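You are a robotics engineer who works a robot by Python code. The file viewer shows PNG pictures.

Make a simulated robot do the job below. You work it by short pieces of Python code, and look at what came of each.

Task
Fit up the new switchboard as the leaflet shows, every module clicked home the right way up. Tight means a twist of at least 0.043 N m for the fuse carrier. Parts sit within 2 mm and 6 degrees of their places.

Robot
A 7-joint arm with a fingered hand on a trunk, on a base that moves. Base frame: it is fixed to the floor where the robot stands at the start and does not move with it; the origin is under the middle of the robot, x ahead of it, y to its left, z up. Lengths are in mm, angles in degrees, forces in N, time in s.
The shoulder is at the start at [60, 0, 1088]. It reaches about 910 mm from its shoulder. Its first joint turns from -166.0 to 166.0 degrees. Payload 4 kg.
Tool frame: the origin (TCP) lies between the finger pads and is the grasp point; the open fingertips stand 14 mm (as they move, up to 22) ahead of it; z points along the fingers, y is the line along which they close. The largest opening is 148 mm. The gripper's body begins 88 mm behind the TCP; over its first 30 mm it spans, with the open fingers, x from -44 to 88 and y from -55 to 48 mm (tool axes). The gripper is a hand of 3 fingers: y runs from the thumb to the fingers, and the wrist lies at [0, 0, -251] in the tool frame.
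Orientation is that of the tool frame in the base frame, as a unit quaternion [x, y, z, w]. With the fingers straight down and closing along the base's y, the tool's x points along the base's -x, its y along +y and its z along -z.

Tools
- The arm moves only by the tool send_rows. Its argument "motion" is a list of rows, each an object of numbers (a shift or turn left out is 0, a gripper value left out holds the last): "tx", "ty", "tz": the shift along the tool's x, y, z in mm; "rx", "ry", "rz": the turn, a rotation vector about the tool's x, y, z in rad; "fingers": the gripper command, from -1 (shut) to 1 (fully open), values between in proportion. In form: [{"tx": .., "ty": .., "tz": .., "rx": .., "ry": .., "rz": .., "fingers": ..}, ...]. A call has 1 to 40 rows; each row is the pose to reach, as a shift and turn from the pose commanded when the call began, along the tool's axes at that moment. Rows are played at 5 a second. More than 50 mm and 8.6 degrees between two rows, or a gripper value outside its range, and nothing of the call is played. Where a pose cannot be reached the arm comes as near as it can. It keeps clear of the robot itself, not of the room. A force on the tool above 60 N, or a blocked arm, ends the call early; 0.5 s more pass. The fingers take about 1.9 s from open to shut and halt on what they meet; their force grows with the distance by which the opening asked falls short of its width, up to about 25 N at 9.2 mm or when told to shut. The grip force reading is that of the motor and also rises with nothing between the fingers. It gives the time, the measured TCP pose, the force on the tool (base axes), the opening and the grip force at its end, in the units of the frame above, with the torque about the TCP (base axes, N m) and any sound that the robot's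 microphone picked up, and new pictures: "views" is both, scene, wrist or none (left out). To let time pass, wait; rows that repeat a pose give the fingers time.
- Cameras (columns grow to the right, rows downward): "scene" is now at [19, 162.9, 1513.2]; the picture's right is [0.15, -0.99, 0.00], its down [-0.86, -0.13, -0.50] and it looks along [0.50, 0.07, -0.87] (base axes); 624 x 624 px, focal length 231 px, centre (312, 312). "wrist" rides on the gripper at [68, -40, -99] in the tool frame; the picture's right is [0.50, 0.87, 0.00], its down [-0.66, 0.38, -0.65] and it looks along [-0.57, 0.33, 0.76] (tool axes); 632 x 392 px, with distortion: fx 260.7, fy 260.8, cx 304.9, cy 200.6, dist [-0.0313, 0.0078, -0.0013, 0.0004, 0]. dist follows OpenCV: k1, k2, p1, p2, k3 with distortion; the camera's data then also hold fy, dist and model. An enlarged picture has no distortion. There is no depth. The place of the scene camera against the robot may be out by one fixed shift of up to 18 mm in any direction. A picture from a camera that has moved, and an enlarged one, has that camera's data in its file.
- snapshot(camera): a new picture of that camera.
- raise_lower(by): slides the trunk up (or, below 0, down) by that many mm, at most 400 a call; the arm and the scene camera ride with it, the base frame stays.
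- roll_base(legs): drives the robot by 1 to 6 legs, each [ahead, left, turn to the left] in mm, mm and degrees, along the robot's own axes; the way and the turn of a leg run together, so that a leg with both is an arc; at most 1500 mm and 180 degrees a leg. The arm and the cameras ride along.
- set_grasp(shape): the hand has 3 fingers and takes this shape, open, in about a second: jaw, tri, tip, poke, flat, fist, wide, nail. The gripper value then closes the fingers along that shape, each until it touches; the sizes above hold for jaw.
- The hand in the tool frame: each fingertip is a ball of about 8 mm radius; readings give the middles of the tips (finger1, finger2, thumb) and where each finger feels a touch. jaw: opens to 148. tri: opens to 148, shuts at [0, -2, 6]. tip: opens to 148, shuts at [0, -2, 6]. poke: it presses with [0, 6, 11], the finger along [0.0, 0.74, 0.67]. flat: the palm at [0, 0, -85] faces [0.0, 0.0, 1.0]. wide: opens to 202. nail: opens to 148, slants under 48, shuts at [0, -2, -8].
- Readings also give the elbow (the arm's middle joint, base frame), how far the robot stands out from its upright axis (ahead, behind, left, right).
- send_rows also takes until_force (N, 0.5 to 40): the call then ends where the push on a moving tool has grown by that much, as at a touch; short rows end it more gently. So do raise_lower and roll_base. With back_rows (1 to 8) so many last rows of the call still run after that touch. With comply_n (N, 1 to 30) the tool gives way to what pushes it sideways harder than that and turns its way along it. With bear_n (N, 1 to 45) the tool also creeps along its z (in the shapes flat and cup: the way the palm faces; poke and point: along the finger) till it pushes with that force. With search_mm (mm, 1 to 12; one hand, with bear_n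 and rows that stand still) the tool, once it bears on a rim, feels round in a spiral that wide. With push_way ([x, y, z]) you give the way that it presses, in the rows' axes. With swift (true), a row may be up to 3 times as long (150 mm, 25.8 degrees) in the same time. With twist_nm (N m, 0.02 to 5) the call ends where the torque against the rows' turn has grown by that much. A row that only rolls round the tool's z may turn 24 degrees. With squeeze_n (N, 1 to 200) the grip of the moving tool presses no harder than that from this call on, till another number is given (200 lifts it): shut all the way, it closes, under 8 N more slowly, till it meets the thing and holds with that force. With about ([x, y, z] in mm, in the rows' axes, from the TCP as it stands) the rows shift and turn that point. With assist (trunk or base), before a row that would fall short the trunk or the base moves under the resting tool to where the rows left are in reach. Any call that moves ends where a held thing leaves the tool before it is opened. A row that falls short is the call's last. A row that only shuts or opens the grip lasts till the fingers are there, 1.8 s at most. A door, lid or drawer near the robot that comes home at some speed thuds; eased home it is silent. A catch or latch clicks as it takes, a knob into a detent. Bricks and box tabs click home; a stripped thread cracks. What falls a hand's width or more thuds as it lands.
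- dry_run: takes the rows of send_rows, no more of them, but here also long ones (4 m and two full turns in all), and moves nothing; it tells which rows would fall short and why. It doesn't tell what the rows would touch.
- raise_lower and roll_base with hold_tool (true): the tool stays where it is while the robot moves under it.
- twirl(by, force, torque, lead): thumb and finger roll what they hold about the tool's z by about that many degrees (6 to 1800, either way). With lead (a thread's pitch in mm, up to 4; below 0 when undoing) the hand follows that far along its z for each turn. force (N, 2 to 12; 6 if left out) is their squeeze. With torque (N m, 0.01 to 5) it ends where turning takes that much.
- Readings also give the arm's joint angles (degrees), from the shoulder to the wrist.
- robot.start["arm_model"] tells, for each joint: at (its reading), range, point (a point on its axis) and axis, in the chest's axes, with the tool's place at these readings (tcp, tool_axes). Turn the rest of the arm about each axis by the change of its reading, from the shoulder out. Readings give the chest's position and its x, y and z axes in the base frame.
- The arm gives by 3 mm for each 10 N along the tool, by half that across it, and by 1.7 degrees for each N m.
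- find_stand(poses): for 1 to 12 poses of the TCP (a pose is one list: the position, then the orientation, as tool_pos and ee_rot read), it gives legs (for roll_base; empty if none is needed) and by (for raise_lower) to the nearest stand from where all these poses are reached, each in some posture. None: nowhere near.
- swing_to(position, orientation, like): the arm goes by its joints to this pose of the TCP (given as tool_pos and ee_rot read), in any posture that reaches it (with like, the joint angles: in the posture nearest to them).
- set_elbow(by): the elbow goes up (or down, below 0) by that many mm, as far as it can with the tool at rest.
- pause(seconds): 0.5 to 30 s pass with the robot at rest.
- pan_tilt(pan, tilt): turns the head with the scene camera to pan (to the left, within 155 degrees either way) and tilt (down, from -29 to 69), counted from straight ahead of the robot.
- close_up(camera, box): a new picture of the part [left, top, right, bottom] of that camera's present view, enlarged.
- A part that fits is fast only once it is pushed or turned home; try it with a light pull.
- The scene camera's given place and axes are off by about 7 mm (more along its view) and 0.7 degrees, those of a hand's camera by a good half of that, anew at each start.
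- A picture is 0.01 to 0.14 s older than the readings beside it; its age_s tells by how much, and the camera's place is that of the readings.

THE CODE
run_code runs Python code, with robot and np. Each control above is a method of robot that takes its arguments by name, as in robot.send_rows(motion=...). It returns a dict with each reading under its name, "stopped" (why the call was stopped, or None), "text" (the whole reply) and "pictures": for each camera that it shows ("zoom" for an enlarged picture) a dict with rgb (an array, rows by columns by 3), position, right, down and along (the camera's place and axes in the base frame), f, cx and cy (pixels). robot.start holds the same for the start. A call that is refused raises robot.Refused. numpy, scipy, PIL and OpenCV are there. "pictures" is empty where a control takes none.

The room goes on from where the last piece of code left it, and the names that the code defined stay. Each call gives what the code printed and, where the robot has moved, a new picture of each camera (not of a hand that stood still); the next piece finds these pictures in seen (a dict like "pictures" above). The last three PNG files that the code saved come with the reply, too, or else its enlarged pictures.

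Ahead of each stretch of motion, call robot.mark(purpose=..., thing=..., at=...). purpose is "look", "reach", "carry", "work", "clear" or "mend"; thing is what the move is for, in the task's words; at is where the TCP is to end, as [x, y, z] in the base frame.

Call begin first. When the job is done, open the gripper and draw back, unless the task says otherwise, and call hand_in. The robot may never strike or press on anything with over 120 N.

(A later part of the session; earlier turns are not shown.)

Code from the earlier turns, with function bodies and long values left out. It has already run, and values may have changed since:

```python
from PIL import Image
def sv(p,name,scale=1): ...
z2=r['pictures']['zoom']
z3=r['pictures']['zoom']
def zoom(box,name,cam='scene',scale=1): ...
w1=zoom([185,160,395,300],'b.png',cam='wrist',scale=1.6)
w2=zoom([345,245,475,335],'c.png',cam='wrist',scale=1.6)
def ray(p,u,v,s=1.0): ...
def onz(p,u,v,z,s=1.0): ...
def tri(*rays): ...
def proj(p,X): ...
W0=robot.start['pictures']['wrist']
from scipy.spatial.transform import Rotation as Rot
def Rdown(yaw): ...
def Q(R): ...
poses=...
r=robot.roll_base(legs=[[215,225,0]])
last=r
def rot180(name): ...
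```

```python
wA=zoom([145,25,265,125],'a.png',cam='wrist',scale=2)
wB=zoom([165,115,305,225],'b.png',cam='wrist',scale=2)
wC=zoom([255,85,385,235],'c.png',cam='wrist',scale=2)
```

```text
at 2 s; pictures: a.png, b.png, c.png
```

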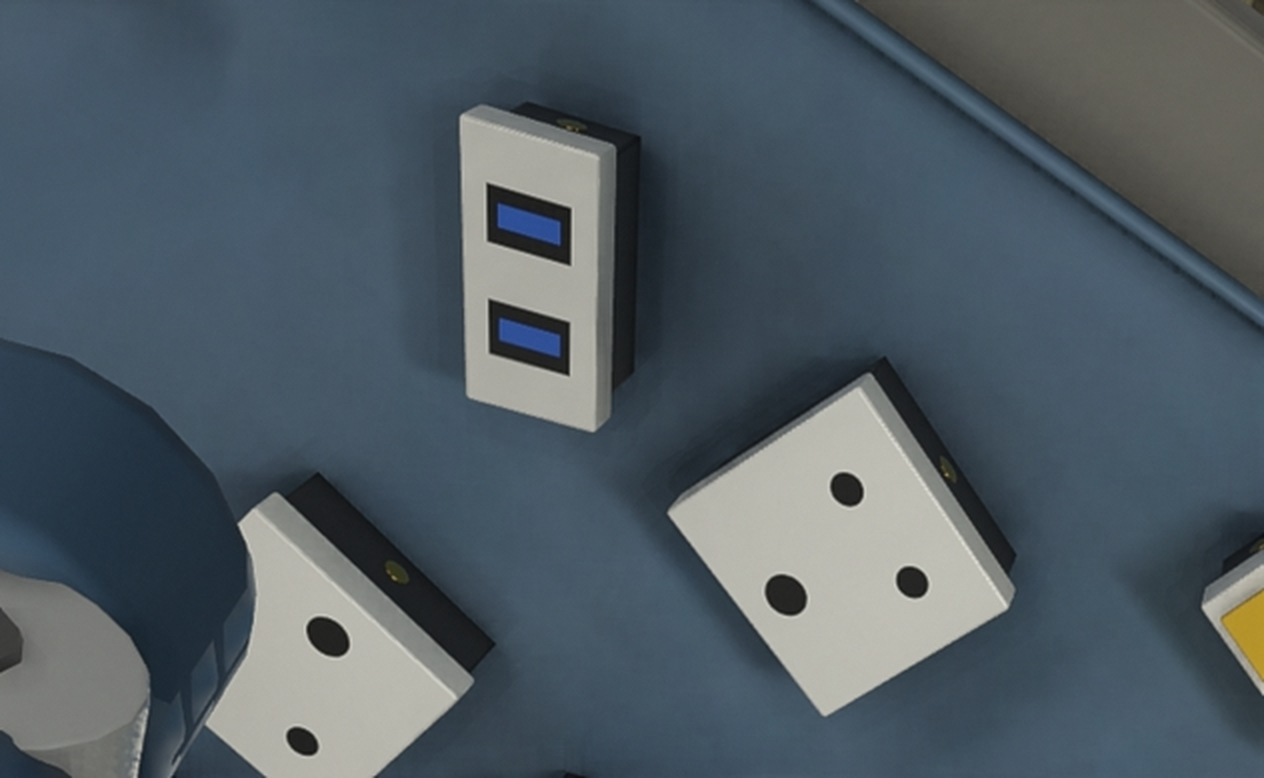

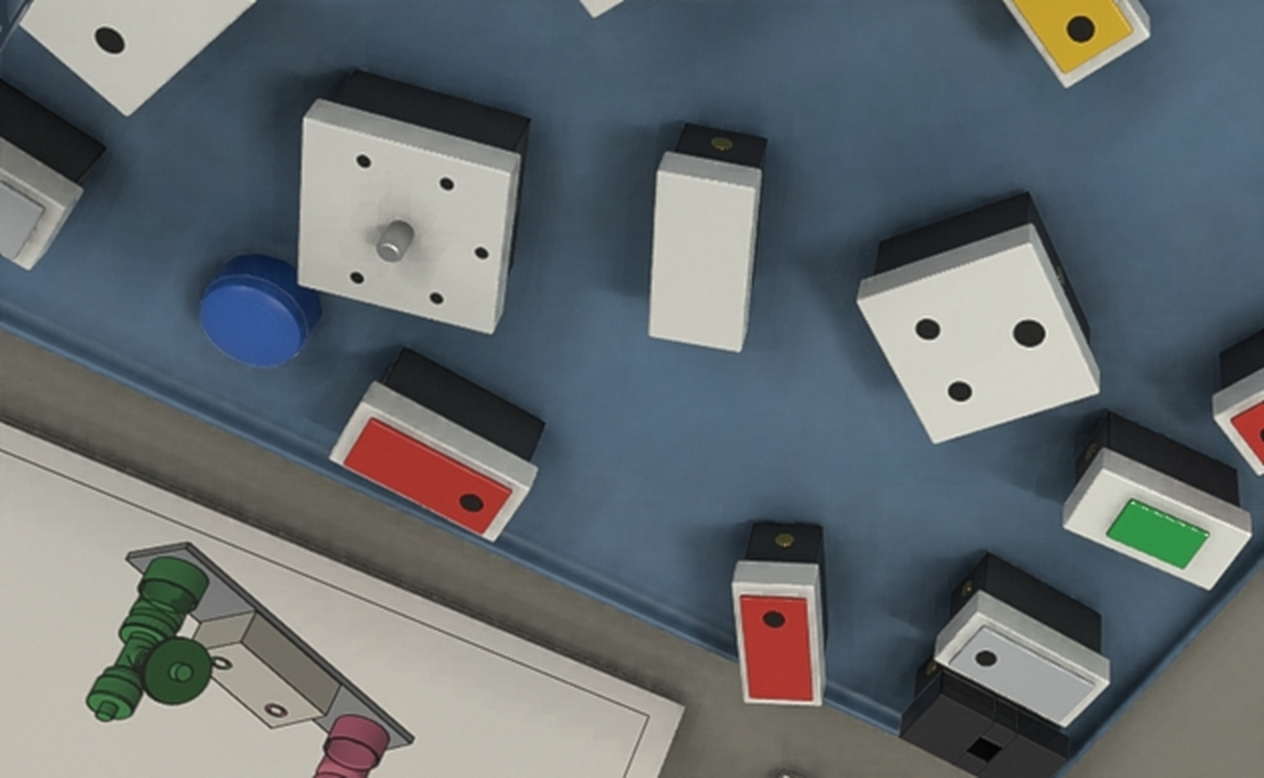

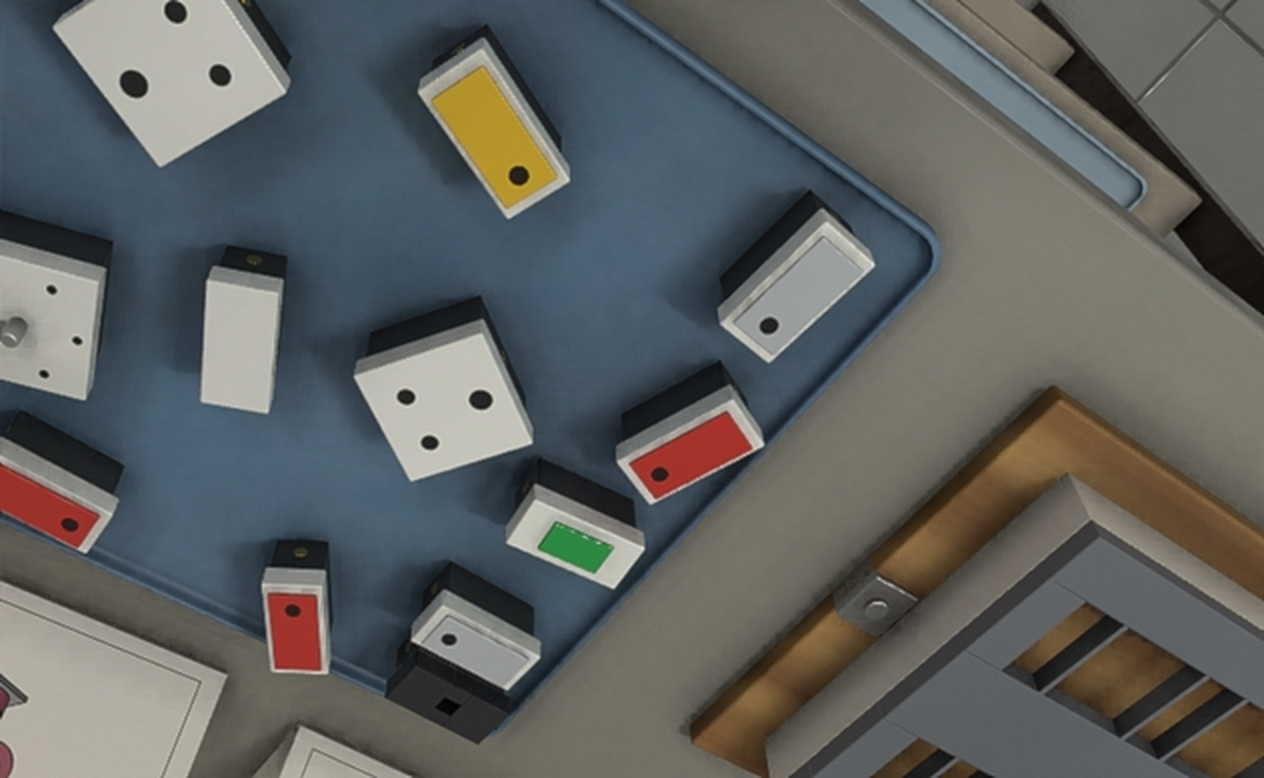

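```python
wD=zoom([335,160,480,285],'a.png',cam='wrist',scale=2)
sB=zoom([262,248,366,352],'b.png',scale=2)
sM=zoom([374,262,478,366],'c.png',scale=2)
sM2=robot.close_up(camera='scene',box=[430,270,534,374])['pictures']['zoom']
wE=robot.close_up(camera='wrist',box=[95,0,200,65])['pictures']['zoom']
W1=seen['wrist']; last1=last
def Rq(r): return Rot.from_quat(r['ee_rot']).as_matrix()
np.set_printoptions(precision=2,suppress=True,linewidth=150)
for r,w in [(robot.start,W0),(last,W1),(last,wD)]:
    R=Rq(r); print(R.T@(w['position']-np.array(r['tool_pos'])), np.round(R.T@w['right'],4).tolist(),np.round(R.T@w['down'],4).tolist(),np.round(R.T@w['along'],4).tolist())
print(last['tool_pos'],last['ee_rot'],type(last['tool_pos']))
```

```text
[  68.1  -38.1 -100.6] [0.4989, 0.8666, 0.0007] [-0.6563, 0.3784, -0.6528] [-0.566, 0.3252, 0.7575]
[ 68.52 -39.45 -98.5 ] [0.501, 0.8654, -0.0015] [-0.6553, 0.3783, -0.6538] [-0.5653, 0.3286, 0.7566]
[ 68.52 -39.45 -98.5 ] [0.501, 0.8654, -0.0015] [-0.6553, 0.3783, -0.6538] [-0.5653, 0.3286, 0.7566]
[524.4, 67.1, 1130.6] [-0.004, 1.0, 0.0, 0.0] <class 'list'>
at 2 s; pictures: a.png, b.png, c.png
```

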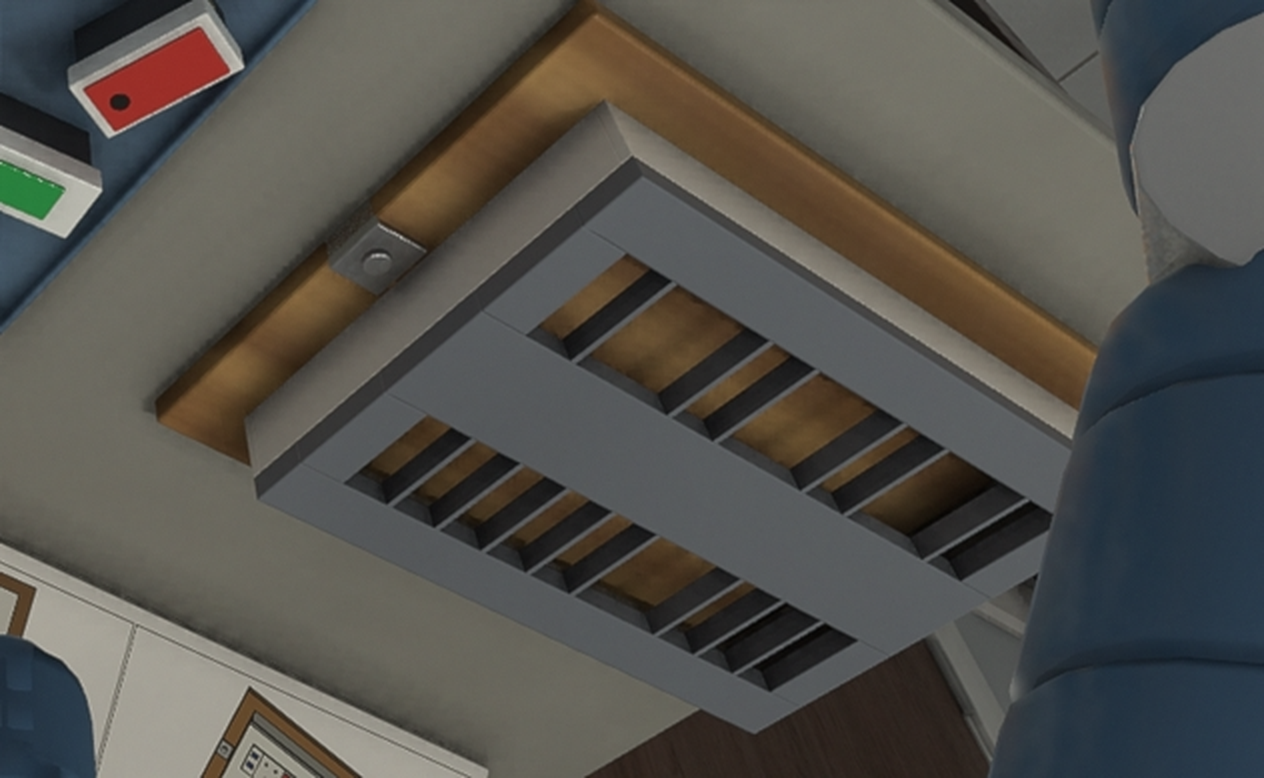

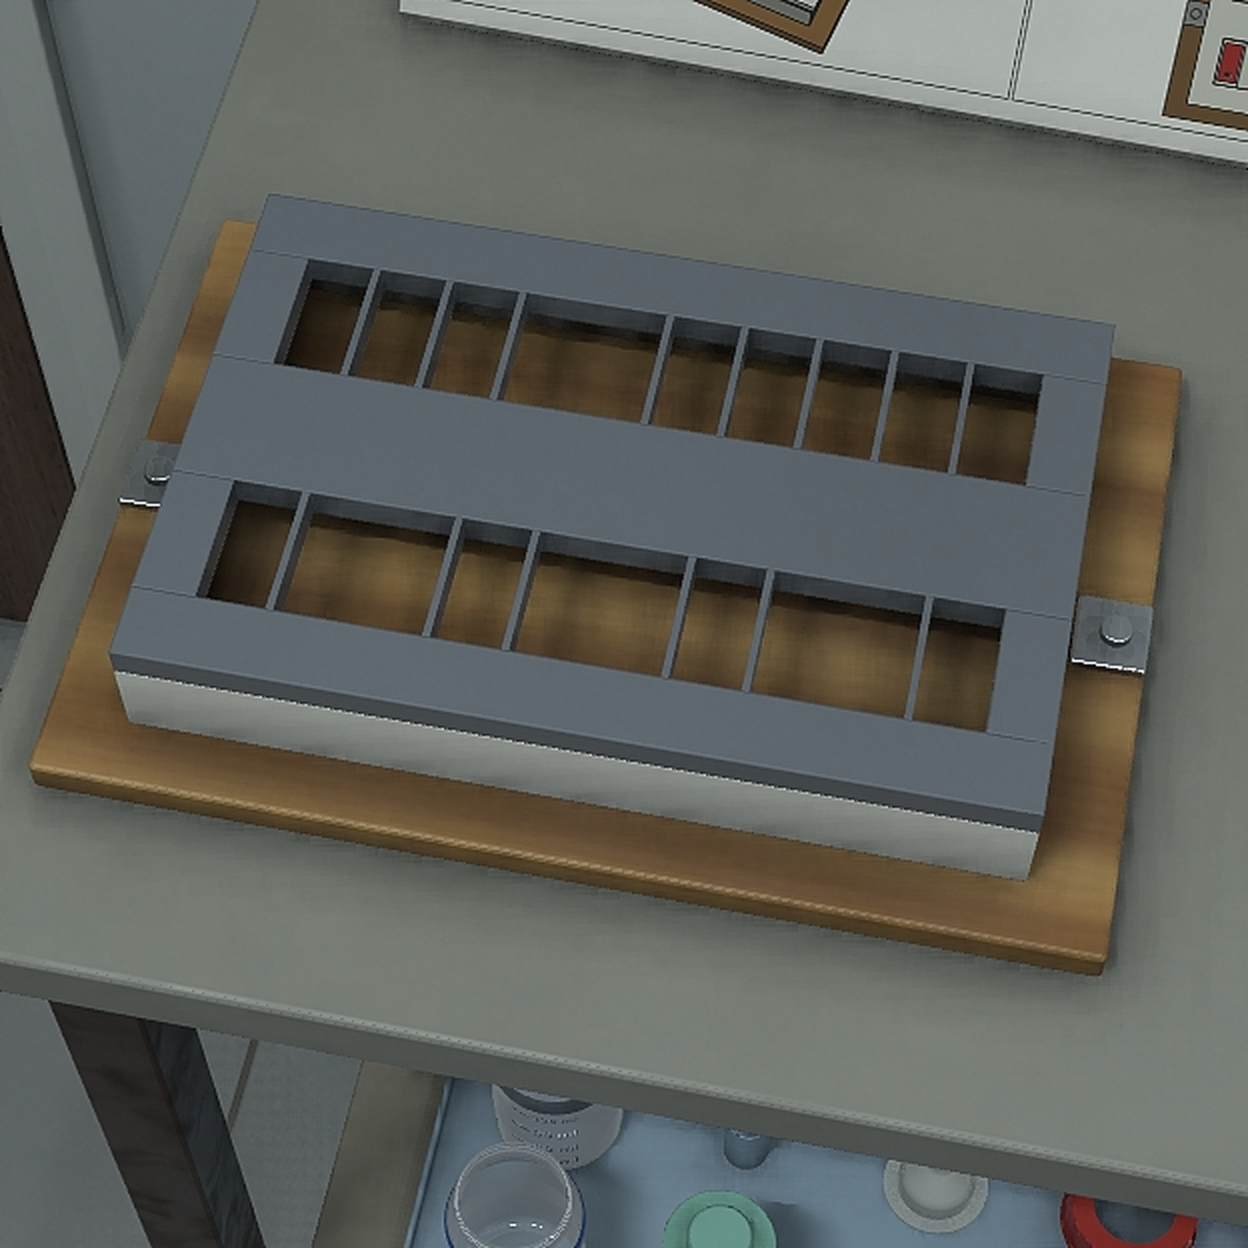

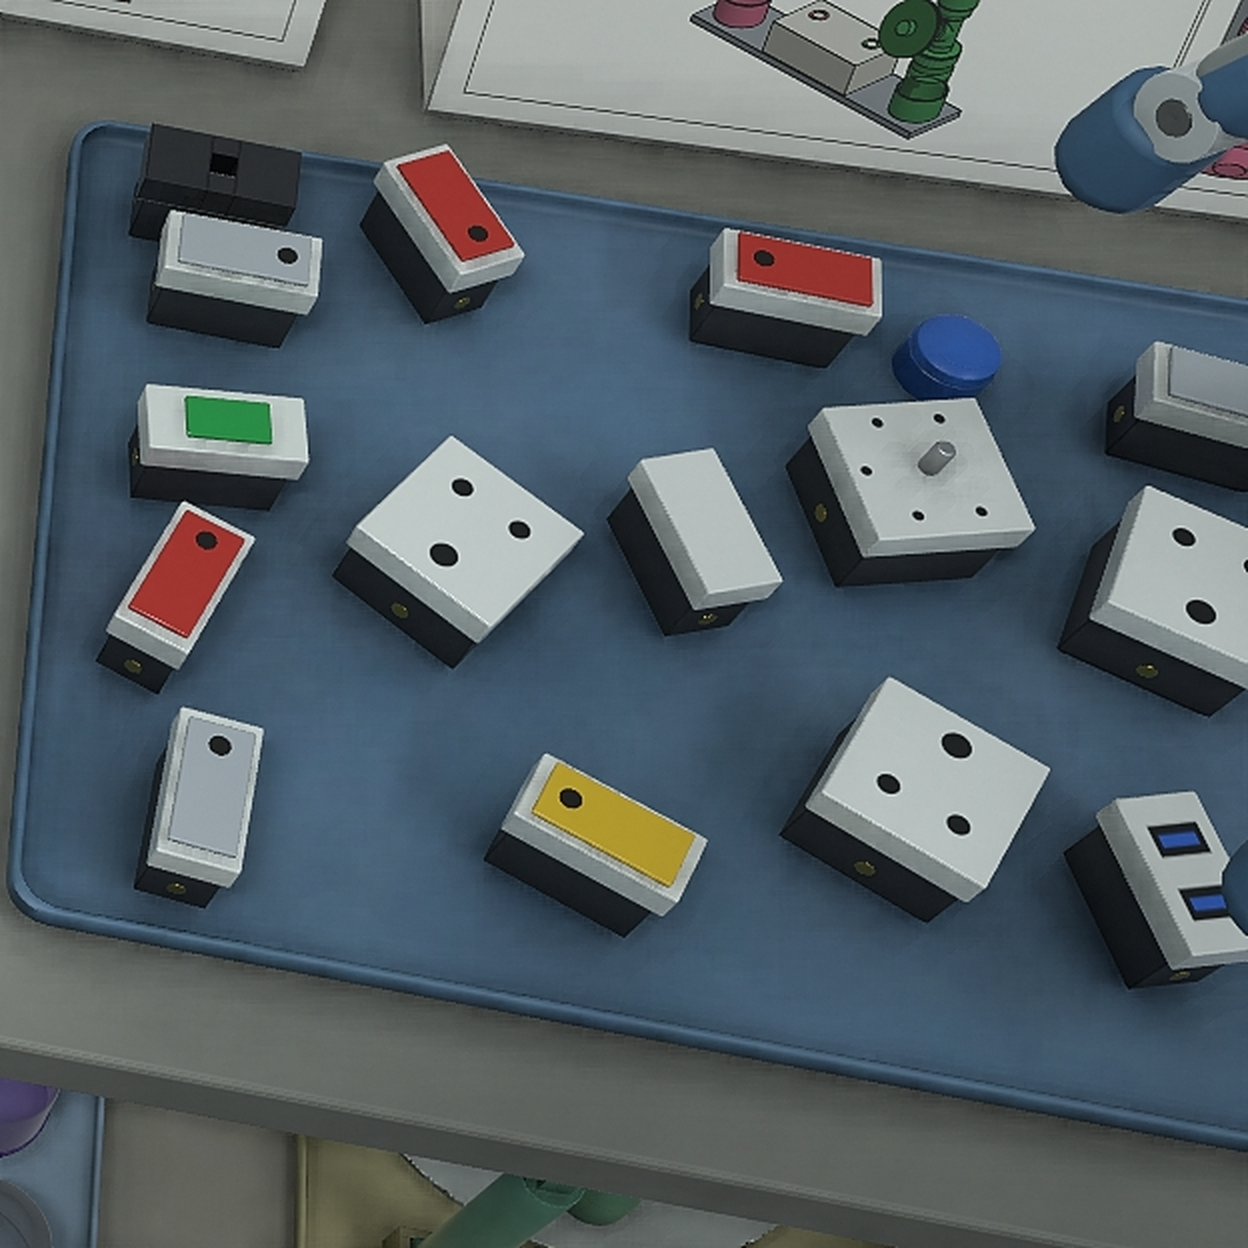

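```python
from scipy import ndimage as ndi
from scipy.optimize import least_squares
def us(u,s): return (np.array(u,float)+0.5)/s-0.5
def dot(p,uv,rad=10):
    g=p['rgb'].astype(float).max(2); u,v=int(round(uv[0])),int(round(uv[1]))
    x0,y0=max(u-rad,0),max(v-rad,0); w=g[y0:v+rad+1,x0:u+rad+1]
    lo=w[v-y0-1:v-y0+2,u-x0-1:u-x0+2].min(); hi=np.percentile(w,65)
    m=w<(lo+hi)/2; lab,n=ndi.label(m); l=lab[v-y0,u-x0]
    if l==0: return np.array(uv,float)
    mm=ndi.binary_dilation(lab==l,iterations=1); wt=np.clip((hi-w)/(hi-lo),0,1)*mm
    yy,xx=np.mgrid[:w.shape[0],:w.shape[1]]
    return np.array([x0+(xx*wt).sum()/wt.sum(),y0+(yy*wt).sum()/wt.sum()])
obs=[] # (name,pic,cam,uv)
def add(n,p,cam,uv,s=1,d=0):
    uv=us(uv,s)
    if d: uv=dot(p,uv,d)
    obs.append((n,p,cam,uv))
for n,a in dict(sC0=(357,366),sC1=(329,378),sC2=(353,391),sR0=(456,322),sR1=(454,298),sR2=(479,307),sL0=(178,306),sL1=(189,285),sL2=(207,297),ydot=(210,383),gR=(569,311),r3=(313,209),r2=(208,205),r1=(89,302),g1=(86,368),g2=(135,209),g3=(497,253)).items(): add(n,z2,'s',a,1,6)
for n,a in dict(sC0=(519,354),sC1=(567,350),sC2=(548,328),sR0=(342,366),sR1=(323,392),sR2=(296,373),sL0=(692,473),sL1=(659,491),sL2=(648,472),ydot=(728,388),gR=(164,338),r3=(439,528),r1=(783,503),g1=(865,444),g3=(221,426)).items(): add(n,w1,'w',a,1.6,6)
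for n,a in dict(sC0=(957,745),sC1=(889,783),sC2=(959,824),sR0=(1200,611),sR1=(1183,537),sL0=(443,554),sL1=(462,487),sL2=(519,529),ydot=(570,797),r3=(764,258),r2=(478,233),r1=(206,540),g1=(219,745),g2=(287,255),k0=(866,470),k1=(877,422),k2=(939,418),k3=(918,515),k4=(981,511)).items(): add(n,sM,'s',a,2,9)
for n,a in dict(sC0=(785,594),sC1=(912,581),sC2=(847,489),sR0=(328,636),sR2=(302,741)).items(): add(n,wA,'w',a,2,15)
for n,a in dict(sL0=(1029,333),sL1=(959,391),sL2=(927,328),ydot=(1080,28),r3=(471,503),r2=(774,619),g2=(986,658),k0=(482,253),k1=(436,298),k2=(357,278),k3=(447,183),k4=(363,160)).items(): add(n,wB,'w',a,2,11)
for n,a in dict(r1=(659,474),g1=(768,325)).items(): add(n,wC,'w',a,2,8)
# board corners
for n,a in dict(Bnr=(1045,816),Bfr=(1115,325),Bfl=(268,195),Bnl=(110,654),N_nr=(987,731),N_fr=(1004,609),F_nr=(1028,485),F_fr=(1043,376),F_fl=(309,260),F_nl=(275,363),N_fl=(235,481),N_nl=(197,596)).items(): add(n,sB,'s',a,2)
for n,a in dict(Bnr=(644,178),Bfr=(258,498),Bfl=(754,735),N_nr=(626,254),N_fr=(526,334),F_nr=(428,415),F_fr=(344,483),F_fl=(772,692),F_nl=(859,640)).items(): add(n,wD,'w',a,2)
for n,a in dict(Bnr=(478,396),Bfr=(535,213),Bfl=(171,168),Bnl=(81,342)).items(): add(n,z3,'s',a)
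for n,a in dict(Bnr=(523,250),Bfr=(214,432),Bfl=(620,575)).items(): add(n,w2,'w',a,1.6)
def corr(p,c):
    # c: 3 shift + 3 rot (rad) in camera axes
    A=np.stack([p['right'],p['down'],p['along']],1); U,_,Vt=np.linalg.svd(A); A=U@Vt
    q={k:v for k,v in p.items()}
    q['position']=np.array(p['position'])+A@np.array(c[:3]); A2=A@Rot.from_rotvec(c[3:6]).as_matrix()
    q['right'],q['down'],q['along']=A2[:,0],A2[:,1],A2[:,2]; return q
def ba(obs,verbose=True):
    names=sorted({o[0] for o in obs}); names=[n for n in names if len({tuple(o[1]['position']) for o in obs if o[0]==n})>=2]
    ob=[o for o in obs if o[0] in names]
    X0=np.array([tri(*[ray(o[1],*o[3]) for o in ob if o[0]==n])[0] for n in names])
    def f(x):
        X=x[12:].reshape(-1,3); res=[]
        for n,p,cam,uv in ob:
            q=corr(p,x[:6] if cam=='s' else x[6:12]); res+=list((proj(q,X[names.index(n)])[0]-uv)/p['f']/0.0007)
        return np.array(res+list(x[:3]/10)+list(x[3:6]/0.01)+list(x[6:9]/2.5)+list(x[9:12]/0.005))
    s=least_squares(f,np.r_[np.zeros(12),X0.ravel()],x_scale='jac',loss='soft_l1')
    if verbose: print('rms',np.sqrt(np.mean(s.fun**2)),'scene',s.x[:3],np.degrees(s.x[3:6]),'wrist',s.x[6:9],np.degrees(s.x[9:12]))
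    return s.x[:6],s.x[6:12],dict(zip(names,s.x[12:].reshape(-1,3)))
cs,cw,P=ba(obs)
for k,v in P.items(): print(k,v)
```

```text
rms 2.629220973949092 scene [-2.2   2.46 -3.33] [ 0.22 -0.2   0.37] wrist [-0.2   0.05  0.12] [-0.19  0.63 -0.41]
Bfl [782.75 584.76 872.23]
Bfr [770.5  325.12 871.83]
Bnl [613.84 592.51 870.39]
Bnr [601.39 333.16 872.37]
F_fl [758.19 566.15 873.56]
F_fr [748.41 344.94 872.4 ]
F_nl [718.31 567.96 873.2 ]
F_nr [707.77 346.26 873.14]
N_fr [665.39 349.41 871.43]
N_nr [624.99 350.77 872.31]
g1 [599.64 194.04 859.32]
g2 [766.73 171.73 859.8 ]
g3 [ 758.06 -107.29  859.46]
gR [ 704.37 -154.49  859.71]
k0 [716.3   12.7  857.61]
k1 [733.41   7.52 857.76]
k2 [737.41  -9.94 857.86]
k3 [703.18   0.42 857.61]
k4 [707.18 -17.05 857.7 ]
r1 [664.7  196.64 858.12]
r2 [783.64 115.94 859.29]
r3 [786.88  33.62 859.54]
sC0 [630.56   0.44 857.4 ]
sC1 [616.14  19.76 857.36]
sC2 [606.61   3.36 857.34]
sL0 [670.29 131.38 857.47]
sL1 [693.56 124.98 857.51]
sL2 [681.72 110.14 857.49]
sR0 [682.94 -71.14 857.45]
sR1 [707.18 -71.18 857.5 ]
sR2 [721.91 -77.22 835.92]
ydot [597.98 103.55 859.26]
at 2 s; pictures: none, as the robot has not moved
```

```python
obs=[(('sR1' if (o[0]=='sR2' and o[1] is wA) else o[0]),)+o[1:] for o in obs]
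cs,cw,P=ba(obs)
for o in obs:
    if o[0] in P:
        q=corr(o[1],cs if o[2]=='s' else cw); e=(proj(q,P[o[0]])[0]-o[3])/o[1]['f']*np.linalg.norm(P[o[0]]-q['position'])
        if np.linalg.norm(e)>0.5: print(o[0],o[2],o[1]['position'],e)
for k,v in P.items(): print(k,v)
def C(p): return corr(p,cw if p['rgb'].shape[1]==632 else cs)
ZT=857.5
corn={'sC':(sM,[(890,677),(1050,769),(984,887),(806,797)]),
'sL':(sM,[(452,436),(584,533),(487,625),(352,537)]),
'reg':(sM,[(822,409),(975,398),(1034,529),(871,540)]),
'blank':(sM,[(640,459),(713,449),(783,580),(705,594)]),
'yel':(sM,[(548,754),(708,840),(677,903),(514,814)]),
'g1':(sM,[(182,709),(264,728),(238,872),(150,850)]),
'r1':(sM,[(185,502),(256,539),(184,652),(110,615)]),
'green':(sM,[(146,385),(304,398),(309,464),(141,446)]),
'g2':(sM,[(169,211),(323,239),(315,292),(158,266)]),
'fuse':(sM,[(152,124),(301,152),(297,202),(143,175)]),
'r2':(sM,[(384,163),(446,145),(523,252),(461,272)]),
'r3':(sM,[(724,229),(881,259),(880,316),(714,286)]),
'usb':(wA,[(460,116),(600,155),(596,432),(467,396)])}
for k,(p,c) in corn.items():
    X=np.array([onz(C(p),*u,ZT,2) for u in c]); print(k,X.mean(0),np.linalg.norm(X-np.roll(X,1,0),axis=1),[round(np.degrees(np.arctan2(*(X[i]-X[i-1])[1::-1]))%180,1) for i in range(4)])
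```

```text
rms 0.9652607294113873 scene [-2.02  2.19 -3.44] [ 0.22 -0.2   0.37] wrist [-0.19  0.04  0.13] [-0.22  0.62 -0.42]
r2 s [  19.   162.9 1513.2] [ 0.14 -2.76]
r1 w [ 241.2 -200.  1230.1] [5.44 0.23]
r2 s [ 231.3  388.8 1513.2] [-0.26  0.44]
r1 w [ 456.2   27.1 1229.1] [-0.58 -0.02]
Bnl s [ 231.3  388.8 1513.2] [-0.43  0.32]
Bnr w [ 456.2   27.1 1229.1] [-0.31 -0.42]
Bfl w [ 456.2   27.1 1229.1] [ 0.15 -0.87]
Bnr s [  19.   162.9 1513.2] [-1.84 -0.18]
Bfr s [  19.   162.9 1513.2] [-0.72  0.66]
Bfl s [  19.   162.9 1513.2] [ 0.58 -0.97]
Bnl s [  19.   162.9 1513.2] [ 0.69 -0.5 ]
Bnr w [ 241.2 -200.  1230.1] [0.73 0.12]
Bfl [782.81 584.65 872.64]
Bfr [770.55 325.06 872.22]
Bnl [613.98 592.44 870.72]
Bnr [601.54 333.11 872.66]
F_fl [758.31 566.09 873.87]
F_fr [748.51 344.9  872.71]
F_nl [718.44 567.9  873.48]
F_nr [707.89 346.22 873.42]
N_fr [665.53 349.36 871.69]
N_nr [625.13 350.73 872.55]
g1 [599.77 194.01 859.62]
g2 [766.8  171.73 860.13]
g3 [ 758.06 -107.25  859.89]
gR [ 704.39 -154.44  860.11]
k0 [716.37  12.76 857.96]
k1 [733.47   7.59 858.11]
k2 [737.46  -9.86 858.21]
k3 [703.24   0.49 857.96]
k4 [707.24 -16.96 858.06]
r1 [664.78 196.61 858.46]
r2 [783.7  115.96 859.65]
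r3 [786.93  33.67 859.91]
sC0 [630.68   0.49 857.69]
sC1 [616.26  19.8  857.66]
sC2 [606.74   3.41 857.63]
sL0 [670.38 131.38 857.8 ]
sL1 [693.64 124.98 857.86]
sL2 [681.81 110.15 857.83]
sR0 [683.06 -71.06 857.76]
sR1 [707.16 -70.96 857.82]
sR2 [699.78 -88.64 857.94]
ydot [598.11 103.55 859.56]
sC [618.6    8.34 857.5 ] [48.49 43.86 44.06 46.44] [np.float64(146.6), np.float64(59.5), np.float64(149.4), np.float64(64.9)]
sL [679.17 123.96 857.5 ] [48.47 43.9  44.5  42.04] [np.float64(142.7), np.float64(51.2), np.float64(140.2), np.float64(56.6)]
reg [720.07  -4.05 857.5 ] [43.86 44.78 44.12 46.27] [np.float64(10.3), np.float64(103.5), np.float64(12.3), np.float64(103.1)]
blank [693.39  57.47 857.5 ] [44.73 21.67 43.83 22.97] [np.float64(17.5), np.float64(107.6), np.float64(19.1), np.float64(109.9)]
yel [592.09  92.91 857.5 ] [21.9  43.73 21.89 44.16] [np.float64(152.4), np.float64(63.6), np.float64(153.5), np.float64(63.6)]
g1 [587.52 196.52 857.5 ] [44.28 21.67 44.49 22.66] [np.float64(168.7), np.float64(83.3), np.float64(170.0), np.float64(82.7)]
r1 [652.65 202.15 857.5 ] [45.13 21.45 44.31 21.64] [np.float64(152.8), np.float64(64.2), np.float64(153.0), np.float64(66.3)]
green [705.9  190.09 857.5 ] [21.5  44.66 22.71 46.75] [np.float64(176.0), np.float64(92.9), np.float64(1.6), np.float64(91.2)]
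g2 [768.46 184.21 857.5 ] [21.49 45.13 20.39 45.41] [np.float64(170.9), np.float64(85.2), np.float64(171.5), np.float64(86.6)]
fuse [801.65 188.84 857.5 ] [20.62 44.63 19.71 45.54] [np.float64(172.2), np.float64(84.5), np.float64(174.7), np.float64(85.6)]
r2 [794.81 121.38 857.5 ] [43.41 21.29 42.93 21.17] [np.float64(28.0), np.float64(117.7), np.float64(27.9), np.float64(119.0)]
r3 [785.42  22.44 857.5 ] [22.63 44.61 21.65 46.6 ] [np.float64(166.8), np.float64(84.2), np.float64(171.7), np.float64(85.2)]
usb [602.26 -54.55 857.5 ] [43.79 21.81 44.3  21.83] [np.float64(15.4), np.float64(106.7), np.float64(15.4), np.float64(105.3)]
at 2 s; pictures: none, as the robot has not moved
```

```python
LOG=[]
cmd={'p':np.array([524.6,66.6,1130.1]),'R':Rdown(90.5),'yaw':90.5,'open':148.}
def fo(o): return float(np.clip(2*o/148.-1,-1,1))
def mkrows(poses):
    rows=[]
    for p,R,o in poses:
        t=cmd['R'].T@(np.array(p)-cmd['p']); rv=Rot.from_matrix(cmd['R'].T@R).as_rotvec()
        rows.append(dict(tx=float(t[0]),ty=float(t[1]),tz=float(t[2]),rx=float(rv[0]),ry=float(rv[1]),rz=float(rv[2]),fingers=fo(o)))
    return rows
def path(wps,vmax=45.,wmax=8.2,blend=35.,acc=16.,vend=6.):
    # wps: [x,y,z,yaw,open]; rounded corners, eased ends
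    W=[np.r_[cmd['p'],cmd['yaw'],cmd['open']]]+[np.array(w,float) for w in wps]
    k=vmax/wmax
    def d(a,b): return max(np.linalg.norm((b-a)[:3]),abs(b[3]-a[3])*k,1e-6)
    pts=[W[0]]
    for i in range(1,len(W)-1):
        a,b,c=W[i-1],W[i],W[i+1]
        s=b+(a-b)*min(0.5 if i>1 else 0.6,blend/d(a,b)); e=b+(c-b)*min(0.5,blend/d(b,c))
        for t in np.linspace(0,1,12): pts.append((1-t)**2*s+2*t*(1-t)*b+t*t*e)
    pts.append(W[-1]); pts=np.array(pts)
    S=np.r_[0,np.cumsum([d(pts[i],pts[i+1]) for i in range(len(pts)-1)])]; L=S[-1]
    ss=np.linspace(0,L,400); v=np.minimum(vmax,np.minimum(np.sqrt(vend**2+2*acc*ss),np.sqrt(vend**2+2*acc*(L-ss))))
    T=np.r_[0,np.cumsum(np.diff(ss)/(0.5*(v[1:]+v[:-1])))]; n=max(1,int(np.ceil(T[-1])))
    sr=np.interp(np.linspace(0,T[-1],n+1)[1:],T,ss)
    return np.stack([np.interp(sr,S,pts[:,j]) for j in range(5)],1)
def campose(w):
    A=np.stack([w['right'],w['down'],w['along']],1); U,_,Vt=np.linalg.svd(A); return np.array(w['position']),U@Vt
def brief(r):
    keys=['t','tool_pos','contact_force','moment','grip_width','finger_force','fingertips','joint angles']
    std={'stopped','text','t','tool_pos','ee_rot','contact_force','moment','grip_width','finger_force','shape','fingertips','joint angles','elbow','trunk travel left (down, up)','robot x, y, heading','stands out','chest position','chest axes','head pan, tilt','pictures'}
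    print(' | '.join(f"{k}={r[k]}" for k in keys)); 
    ex=[l for l in r['text'].split('\n') if l.split(':')[0] not in std]
    if r['stopped'] or ex: print('   >>',r['stopped'],ex)
def play(P5,views='wrist',quiet=False,**kw):
    global last
    rows=mkrows([(w[:3],Rdown(w[3]),w[4]) for w in P5])
    r=robot.send_rows(motion=rows,views=views,**kw); last=r
    w=P5[-1]; cmd.update(p=np.array(w[:3],float),R=Rdown(w[3]),yaw=float(w[3]),open=float(w[4]))
    LOG.append((dict(cmd),r,kw))
    if not quiet: brief(r)
    return r
def go(wps,views='wrist',pk={},**kw): return play(path(wps,**pk),views=views,**kw)
def dry(wps,**pk):
    P5=path(wps,**pk); r=robot.dry_run(motion=mkrows([(w[:3],Rdown(w[3]),w[4]) for w in P5])); print(len(P5),r['text'])
dry([[618.5,6,930,60,72]])
robot.mark(purpose='reach',thing='socket module',at=[618.5,6,930])
r=go([[618.5,6,930,60,72]]); print(r['text'])
w=r['pictures']['wrist']; print(cmd['R'].T@(w['position']-cmd['p']),Rq(r).T@(w['position']-np.array(r['tool_pos'])))
```

```text
8 every row is in reach
fingertips at the last pose, as now bent (base frame): [[577.0, 77.0, 924.0], [700.0, 6.0, 924.0], [577.0, -65.0, 924.0]]
t=4.3 | tool_pos=[618.1, 7.1, 929.8] | contact_force=[0.0, 0.1, 1.0] | moment=[-0.03, 0.01, -0.01] | grip_width=75.6 | finger_force=0.9 | fingertips=[[38.4, 22.0, 6.3], [-38.1, 21.4, 5.6], [-0.2, -47.0, 6.0]] | joint angles=[16.3, 22.6, -19.7, 114.5, 10.4, 44.6, -101.7]
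   >> None ["joints allow a turn about the tool's z of: [320.0, -130.0]"]
t: 4.3
tool_pos: [618.1, 7.1, 929.8]
ee_rot: [0.258, 0.966, -0.001, 0.0]
contact_force: [0.0, 0.1, 1.0]
moment: [-0.03, 0.01, -0.01]
grip_width: 75.6
finger_force: 0.9
shape: jaw
fingertips: [[38.4, 22.0, 6.3], [-38.1, 21.4, 5.6], [-0.2, -47.0, 6.0]]
joint angles: [16.3, 22.6, -19.7, 114.5, 10.4, 44.6, -101.7]
elbow: [425.2, 170.1, 1384.9]
joints allow a turn about the tool's z of: [320.0, -130.0]
trunk travel left (down, up): [-523.0, 67.0]
robot x, y, heading: [215.9, 223.4, 0.5]
stands out: [479.0, 292.0, 338.0, 295.0]
chest position: [213.5, 225.8, 1086.8]
chest axes: [[1.0, 0.0093, -0.0001], [-0.0093, 1.0, 0.0], [0.0001, 0.0, 1.0]]
head pan, tilt: [8.6, 59.9]
[ 70.48 -37.92 -99.7 ] [ 69.6  -38.75 -99.86]
at 4 s; pictures: scene, wrist
```

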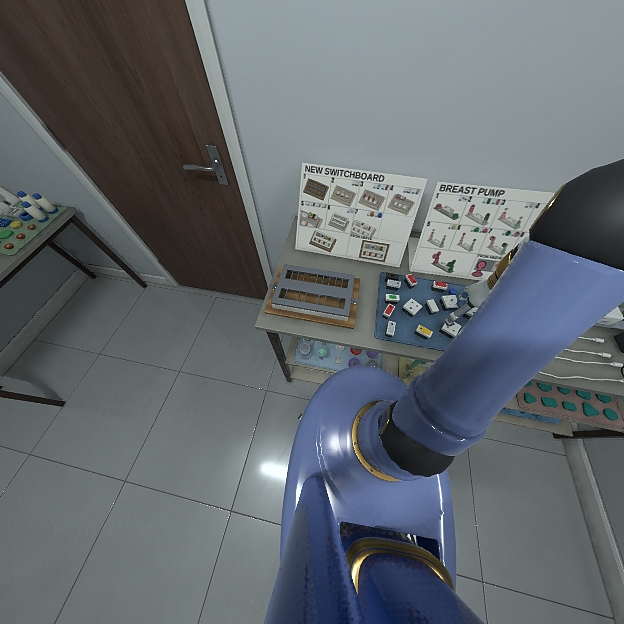

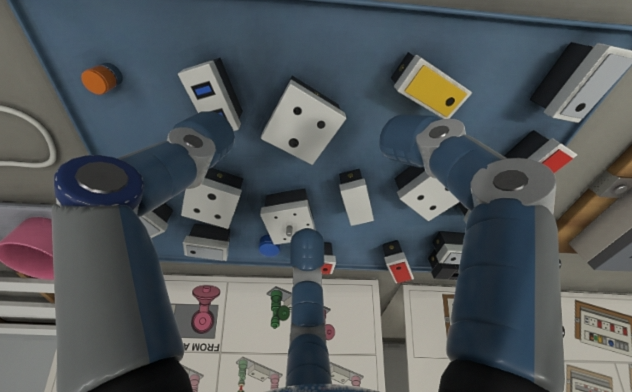

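```python
def zat(X,half=53,cur=None,cam='wrist'):
    cur=cur or robot.snapshot(camera=cam)['pictures'][cam]
    u,v=proj(C(cur),X)[0]; H,Wd=cur['rgb'].shape[:2]; hv=half*H/Wd
    u=np.clip(u,half,Wd-half); v=np.clip(v,hv,H-hv)
    return robot.close_up(camera=cam,box=[int(u-half),int(v-hv),int(u+half),int(v+hv)])['pictures']['zoom']
def finddot(z,X,rmm=2.5,tol=4.):
    q=C(z); uv=proj(q,X)[0]; sc=z['f']/((np.array(X)-q['position'])@q['along'])
    H,Wd=z['rgb'].shape[:2]; R=int((tol+rmm*1.8)*sc)
    if not(R*0.6<uv[0]<Wd-R*0.6 and R*0.6<uv[1]<H-R*0.6): return None
    g=ndi.gaussian_filter(z['rgb'].astype(float).max(2),0.8); u,v=int(uv[0]),int(uv[1]); x0,y0=max(0,u-R),max(0,v-R); w=g[y0:v+R,x0:u+R]
    lo,hi=w.min(),np.percentile(w,70); lab,n=ndi.label(w<lo+0.4*(hi-lo)); best=None
    for l in range(1,n+1):
        m=lab==l
        if m[0].any() or m[-1].any() or m[:,0].any() or m[:,-1].any(): continue
        a=m.sum()/(np.pi*(rmm*sc)**2)
        if not 0.2<a<2.2: continue
        c=np.array(ndi.center_of_mass(m))[::-1]+[x0,y0]; dd=np.linalg.norm(c-uv)
        if dd<tol*sc and (best is None or dd<best[0]): best=(dd,c)
    if best is None: return None
    return dot(z,best[1],int(rmm*sc*1.7)+2)
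RAD={k:(1.2 if k[0]=='k' else 2.4) for k in P if k[0] not in 'BFN'}
def sweep(names,half=100):
    cur=robot.snapshot(camera='wrist')['pictures']['wrist']; out=[]; zs=[]
    for n in names:
        uv=proj(C(cur),P[n])[0]
        if not(10<uv[0]<622 and 10<uv[1]<382): continue
        z=None
        for zz in zs:
            u=proj(C(zz),P[n])[0]
            if 60<u[0]<570 and 60<u[1]<330: z=zz;break
        if z is None: z=zat(P[n],half,cur); zs.append(z)
        d=finddot(z,P[n],RAD[n])
        if d is not None: out.append((n,z,'w',d))
    return out
obs=[o for o in obs if not((o[0]=='r1' and o[1] is w1) or (o[0]=='r2' and o[1] is z2))]
new=sweep(list(RAD))
for o in new: print(o[0],onz(C(o[1]),*o[3],P[o[0]][2])-P[o[0]])
zs=zat([618.6,8.3,857.7],70); sv(zs,'a.png',1.6)
```

```text
g1 [0.63 0.96 0.  ]
g2 [0.07 0.87 0.  ]
g3 [0.37 1.85 0.  ]
k0 [0.61 1.22 0.  ]
k2 [0.47 1.25 0.  ]
k3 [0.66 1.22 0.  ]
k4 [0.64 1.23 0.  ]
r2 [0.63 1.32 0.  ]
r3 [0.36 1.34 0.  ]
sC0 [0.83 1.19 0.  ]
sC1 [0.85 1.09 0.  ]
sC2 [0.87 1.11 0.  ]
sL0 [ 2.85 -0.66  0.  ]
sL1 [0.49 1.06 0.  ]
sL2 [0.55 1.07 0.  ]
sR0 [0.83 1.31 0.  ]
sR1 [0.84 1.35 0.  ]
sR2 [0.72 1.66 0.  ]
ydot [0.68 1.   0.  ]
at 4 s; pictures: a.png
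```

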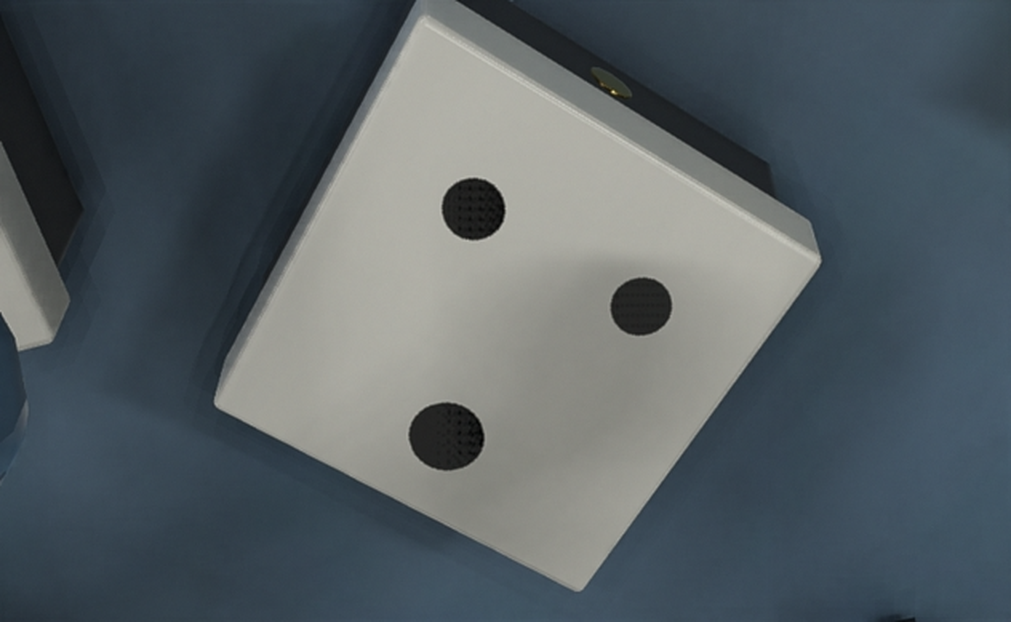

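```python
from PIL import ImageDraw
new=[o for o in new if o[0] not in('sL0',)]
obs+=new
TC=np.array([68.6,-38.9,-99.7])  # stated camera place in tool frame (mean of readings)
RC=np.array([[0.4989,0.8666,0.0007],[-0.6563,0.3784,-0.6528],[-0.566,0.3252,0.7575]]).T
U,_,Vt=np.linalg.svd(RC); RC=U@Vt
def intool(z):
    q=dict(z); q['position']=TC.copy(); q['right'],q['down'],q['along']=RC[:,0],RC[:,1],RC[:,2]; return corr(q,cw)
def sphere_outline(q,c,r):
    d=np.array(c)-q['position']; L=np.linalg.norm(d); d/=L; a=np.cross(d,[0,0,1.]); a/=np.linalg.norm(a); b=np.cross(d,a)
    t=np.linspace(0,2*np.pi,60); rr=r*np.sqrt(1-(r/L)**2); cc=np.array(c)-d*r*r/L
    return proj(q,cc+rr*(np.outer(np.cos(t),a)+np.outer(np.sin(t),b)))
def overlay(z,lines,name,s=2,pts=None):
    im=Image.fromarray(z['rgb']).resize((int(z['rgb'].shape[1]*s),int(z['rgb'].shape[0]*s)),Image.LANCZOS); dr=ImageDraw.Draw(im)
    for L in lines: dr.line([tuple((np.array(u)+0.5)*s-0.5) for u in L],fill=(255,0,0),width=1)
    if pts is not None:
        for u in pts: u=(np.array(u)+0.5)*s-0.5; dr.ellipse([u[0]-1.5,u[1]-1.5,u[0]+1.5,u[1]+1.5],fill=(0,255,0))
    if name: im.save(name)
    return im
z=robot.close_up(camera='wrist',box=[120,70,520,318])['pictures']['zoom']
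q=intool(z)
overlay(z,[sphere_outline(q,c,8) for c in last['fingertips']],'a.png',2.4)
```

```text
at 4 s; pictures: a.png
```

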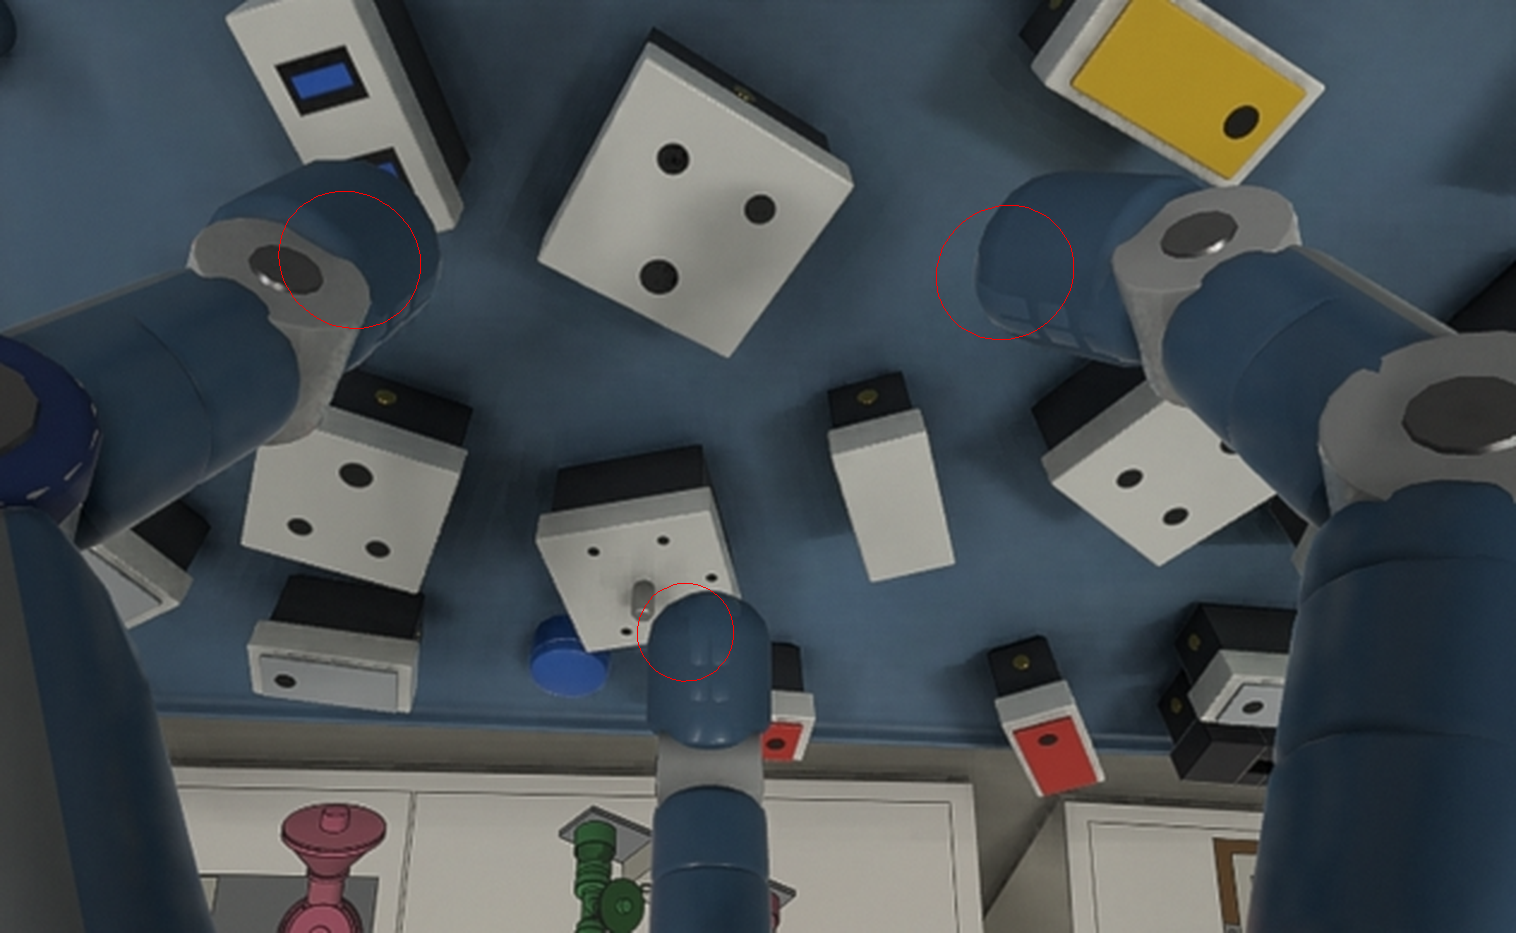

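```python
from scipy.sparse import lil_matrix
fing=[(z,us((709,650),2.4),np.array(last['fingertips'][1])),(z,us((709.5,880),2.4),np.array([-52,30,-40.]))]
def intoolc(z,c):
    q=dict(z); q['position']=TC.copy(); q['right'],q['down'],q['along']=RC[:,0],RC[:,1],RC[:,2]; return corr(q,c)
def ba2(obs,extra=None,sp=0.6,sr=0.0012):
    key=lambda o:(o[2],)+tuple(np.round(o[1]['position'],1))
    names=sorted({o[0] for o in obs}); names=[n for n in names if len({key(o) for o in obs if o[0]==n})>=2]
    ob=[o for o in obs if o[0] in names]; views=sorted({key(o) for o in ob}); nv=len(views)
    X0=np.array([P[n] if n in P else tri(*[ray(o[1],*o[3]) for o in ob if o[0]==n])[0] for n in names])
    vi=np.array([views.index(key(o)) for o in ob]); ni=np.array([names.index(o[0]) for o in ob])
    xy=np.array([[(o[3][0]-o[1]['cx'])/o[1]['f'],(o[3][1]-o[1]['cy'])/o[1]['f']] for o in ob]); sg=np.array([(0.3 if o[0][0] not in 'BFN' else 0.7)/o[1]['f'] for o in ob])+0.0002
    vp=[campose(next(o[1] for o in ob if key(o)==v)) for v in views]
    def f(x):
        X=x[12+6*nv:].reshape(-1,3); D=x[12:12+6*nv].reshape(-1,6); Ps=[];As=[]
        for v,(p,A),d in zip(views,vp,D):
            c=x[:6] if v[0]=='s' else x[6:12]
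            Ps.append(p+A@c[:3]+d[:3]); As.append(Rot.from_rotvec(d[3:]).as_matrix()@A@Rot.from_rotvec(c[3:]).as_matrix())
        Ps=np.array(Ps);As=np.array(As); c=np.einsum('nij,ni->nj',As[vi],X[ni]-Ps[vi])
        res=((c[:,:2]/c[:,2:]-xy)/sg[:,None]).ravel()
        fr=[(proj(intoolc(zz,x[6:12]),Xf)[0][0]-uv[0])/zz['f']/0.003 for zz,uv,Xf in fing]
        return np.r_[res,x[:3]/10,x[3:6]/0.01,x[6:9]/2.5,x[9:12]/0.005,(D/[sp,sp,sp,sr,sr,sr]).ravel(),fr,(extra(dict(zip(names,X)),x) if extra else [])]
    s=least_squares(f,np.r_[cs,cw,np.zeros(6*nv),X0.ravel()],x_scale='jac',loss='soft_l1',f_scale=2.)
    cov=np.linalg.inv(s.jac.T@s.jac); sd=np.sqrt(np.diag(cov))
    print('rms',np.sqrt(np.mean(s.fun**2)),'scene',s.x[:3],np.degrees(s.x[3:6]),'wrist',s.x[6:9],np.degrees(s.x[9:12]),'sd',sd[6:9],'in tool',RC@s.x[6:9])
    D=s.x[12:12+6*nv].reshape(-1,6)
    for v,d in zip(views,D): print(v[0],np.array(v[1:]),d[:3],np.degrees(d[3:]))
    return s.x[:6],s.x[6:12],dict(zip(names,s.x[12+6*nv:].reshape(-1,3)))
cs,cw,P=ba2(obs)
for k in ['sC0','sC1','sC2','Bnr','Bfl']: print(k,P[k])
def sockpose(a,b,c):
    m=(b+c)/2; up=(a-m)[:2]; L=np.linalg.norm(up); side=(b-c)[:2]
    yaw=np.degrees(np.arctan2(up[1],up[0])); return m,L,np.linalg.norm(side),yaw
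print(sockpose(P['sC0'],P['sC1'],P['sC2']))
X=np.array([onz(C(zs),*u,P['sC0'][2],1.6) for u in [(424,16),(821,262),(581,592),(215,403)]]); print(X,X.mean(0),np.linalg.norm(X-np.roll(X,1,0),axis=1))
```

```text
rms 0.34656288091534504 scene [ 1.11 -5.11 -2.09] [-0.08 -0.22  0.46] wrist [-3.06  1.95  2.09] [-0.12  0.44 -0.29] sd [0.51 2.19 2.33] in tool [-3.99 -1.23  0.3 ]
s [  19.   162.9 1513.2] [0.04 0.06 0.06] [ 0.   -0.01 -0.01]
s [ 231.3  388.8 1513.2] [-0.03 -0.06 -0.05] [0.   0.01 0.01]
w [ 241.2 -200.  1230.1] [-0.18  0.19 -0.  ] [0.05 0.02 0.04]
w [ 456.2   27.1 1229.1] [0.   0.09 0.03] [-0.04 -0.01  0.02]
w [ 538.5    8.4 1029.7] [ 0.17 -0.28 -0.04] [-0.   -0.01 -0.03]
sC0 [634.21  -2.07 857.12]
sC1 [619.87  17.24 857.08]
sC2 [610.27   0.89 857.14]
Bnr [606.14 330.38 871.61]
Bfl [788.55 582.53 870.3 ]
(array([615.07,   9.07, 857.11]), np.float64(22.139761564945303), np.float64(18.958731413923967), np.float64(-30.188666351852326))
[[592.79  -3.02 857.12]
 [614.98  34.75 857.12]
 [652.82  12.73 857.12]
 [630.54 -25.22 857.12]] [622.78   4.81 857.12] [43.79 43.8  43.79 44.01]
at 4 s; pictures: none, as the robot has not moved
```

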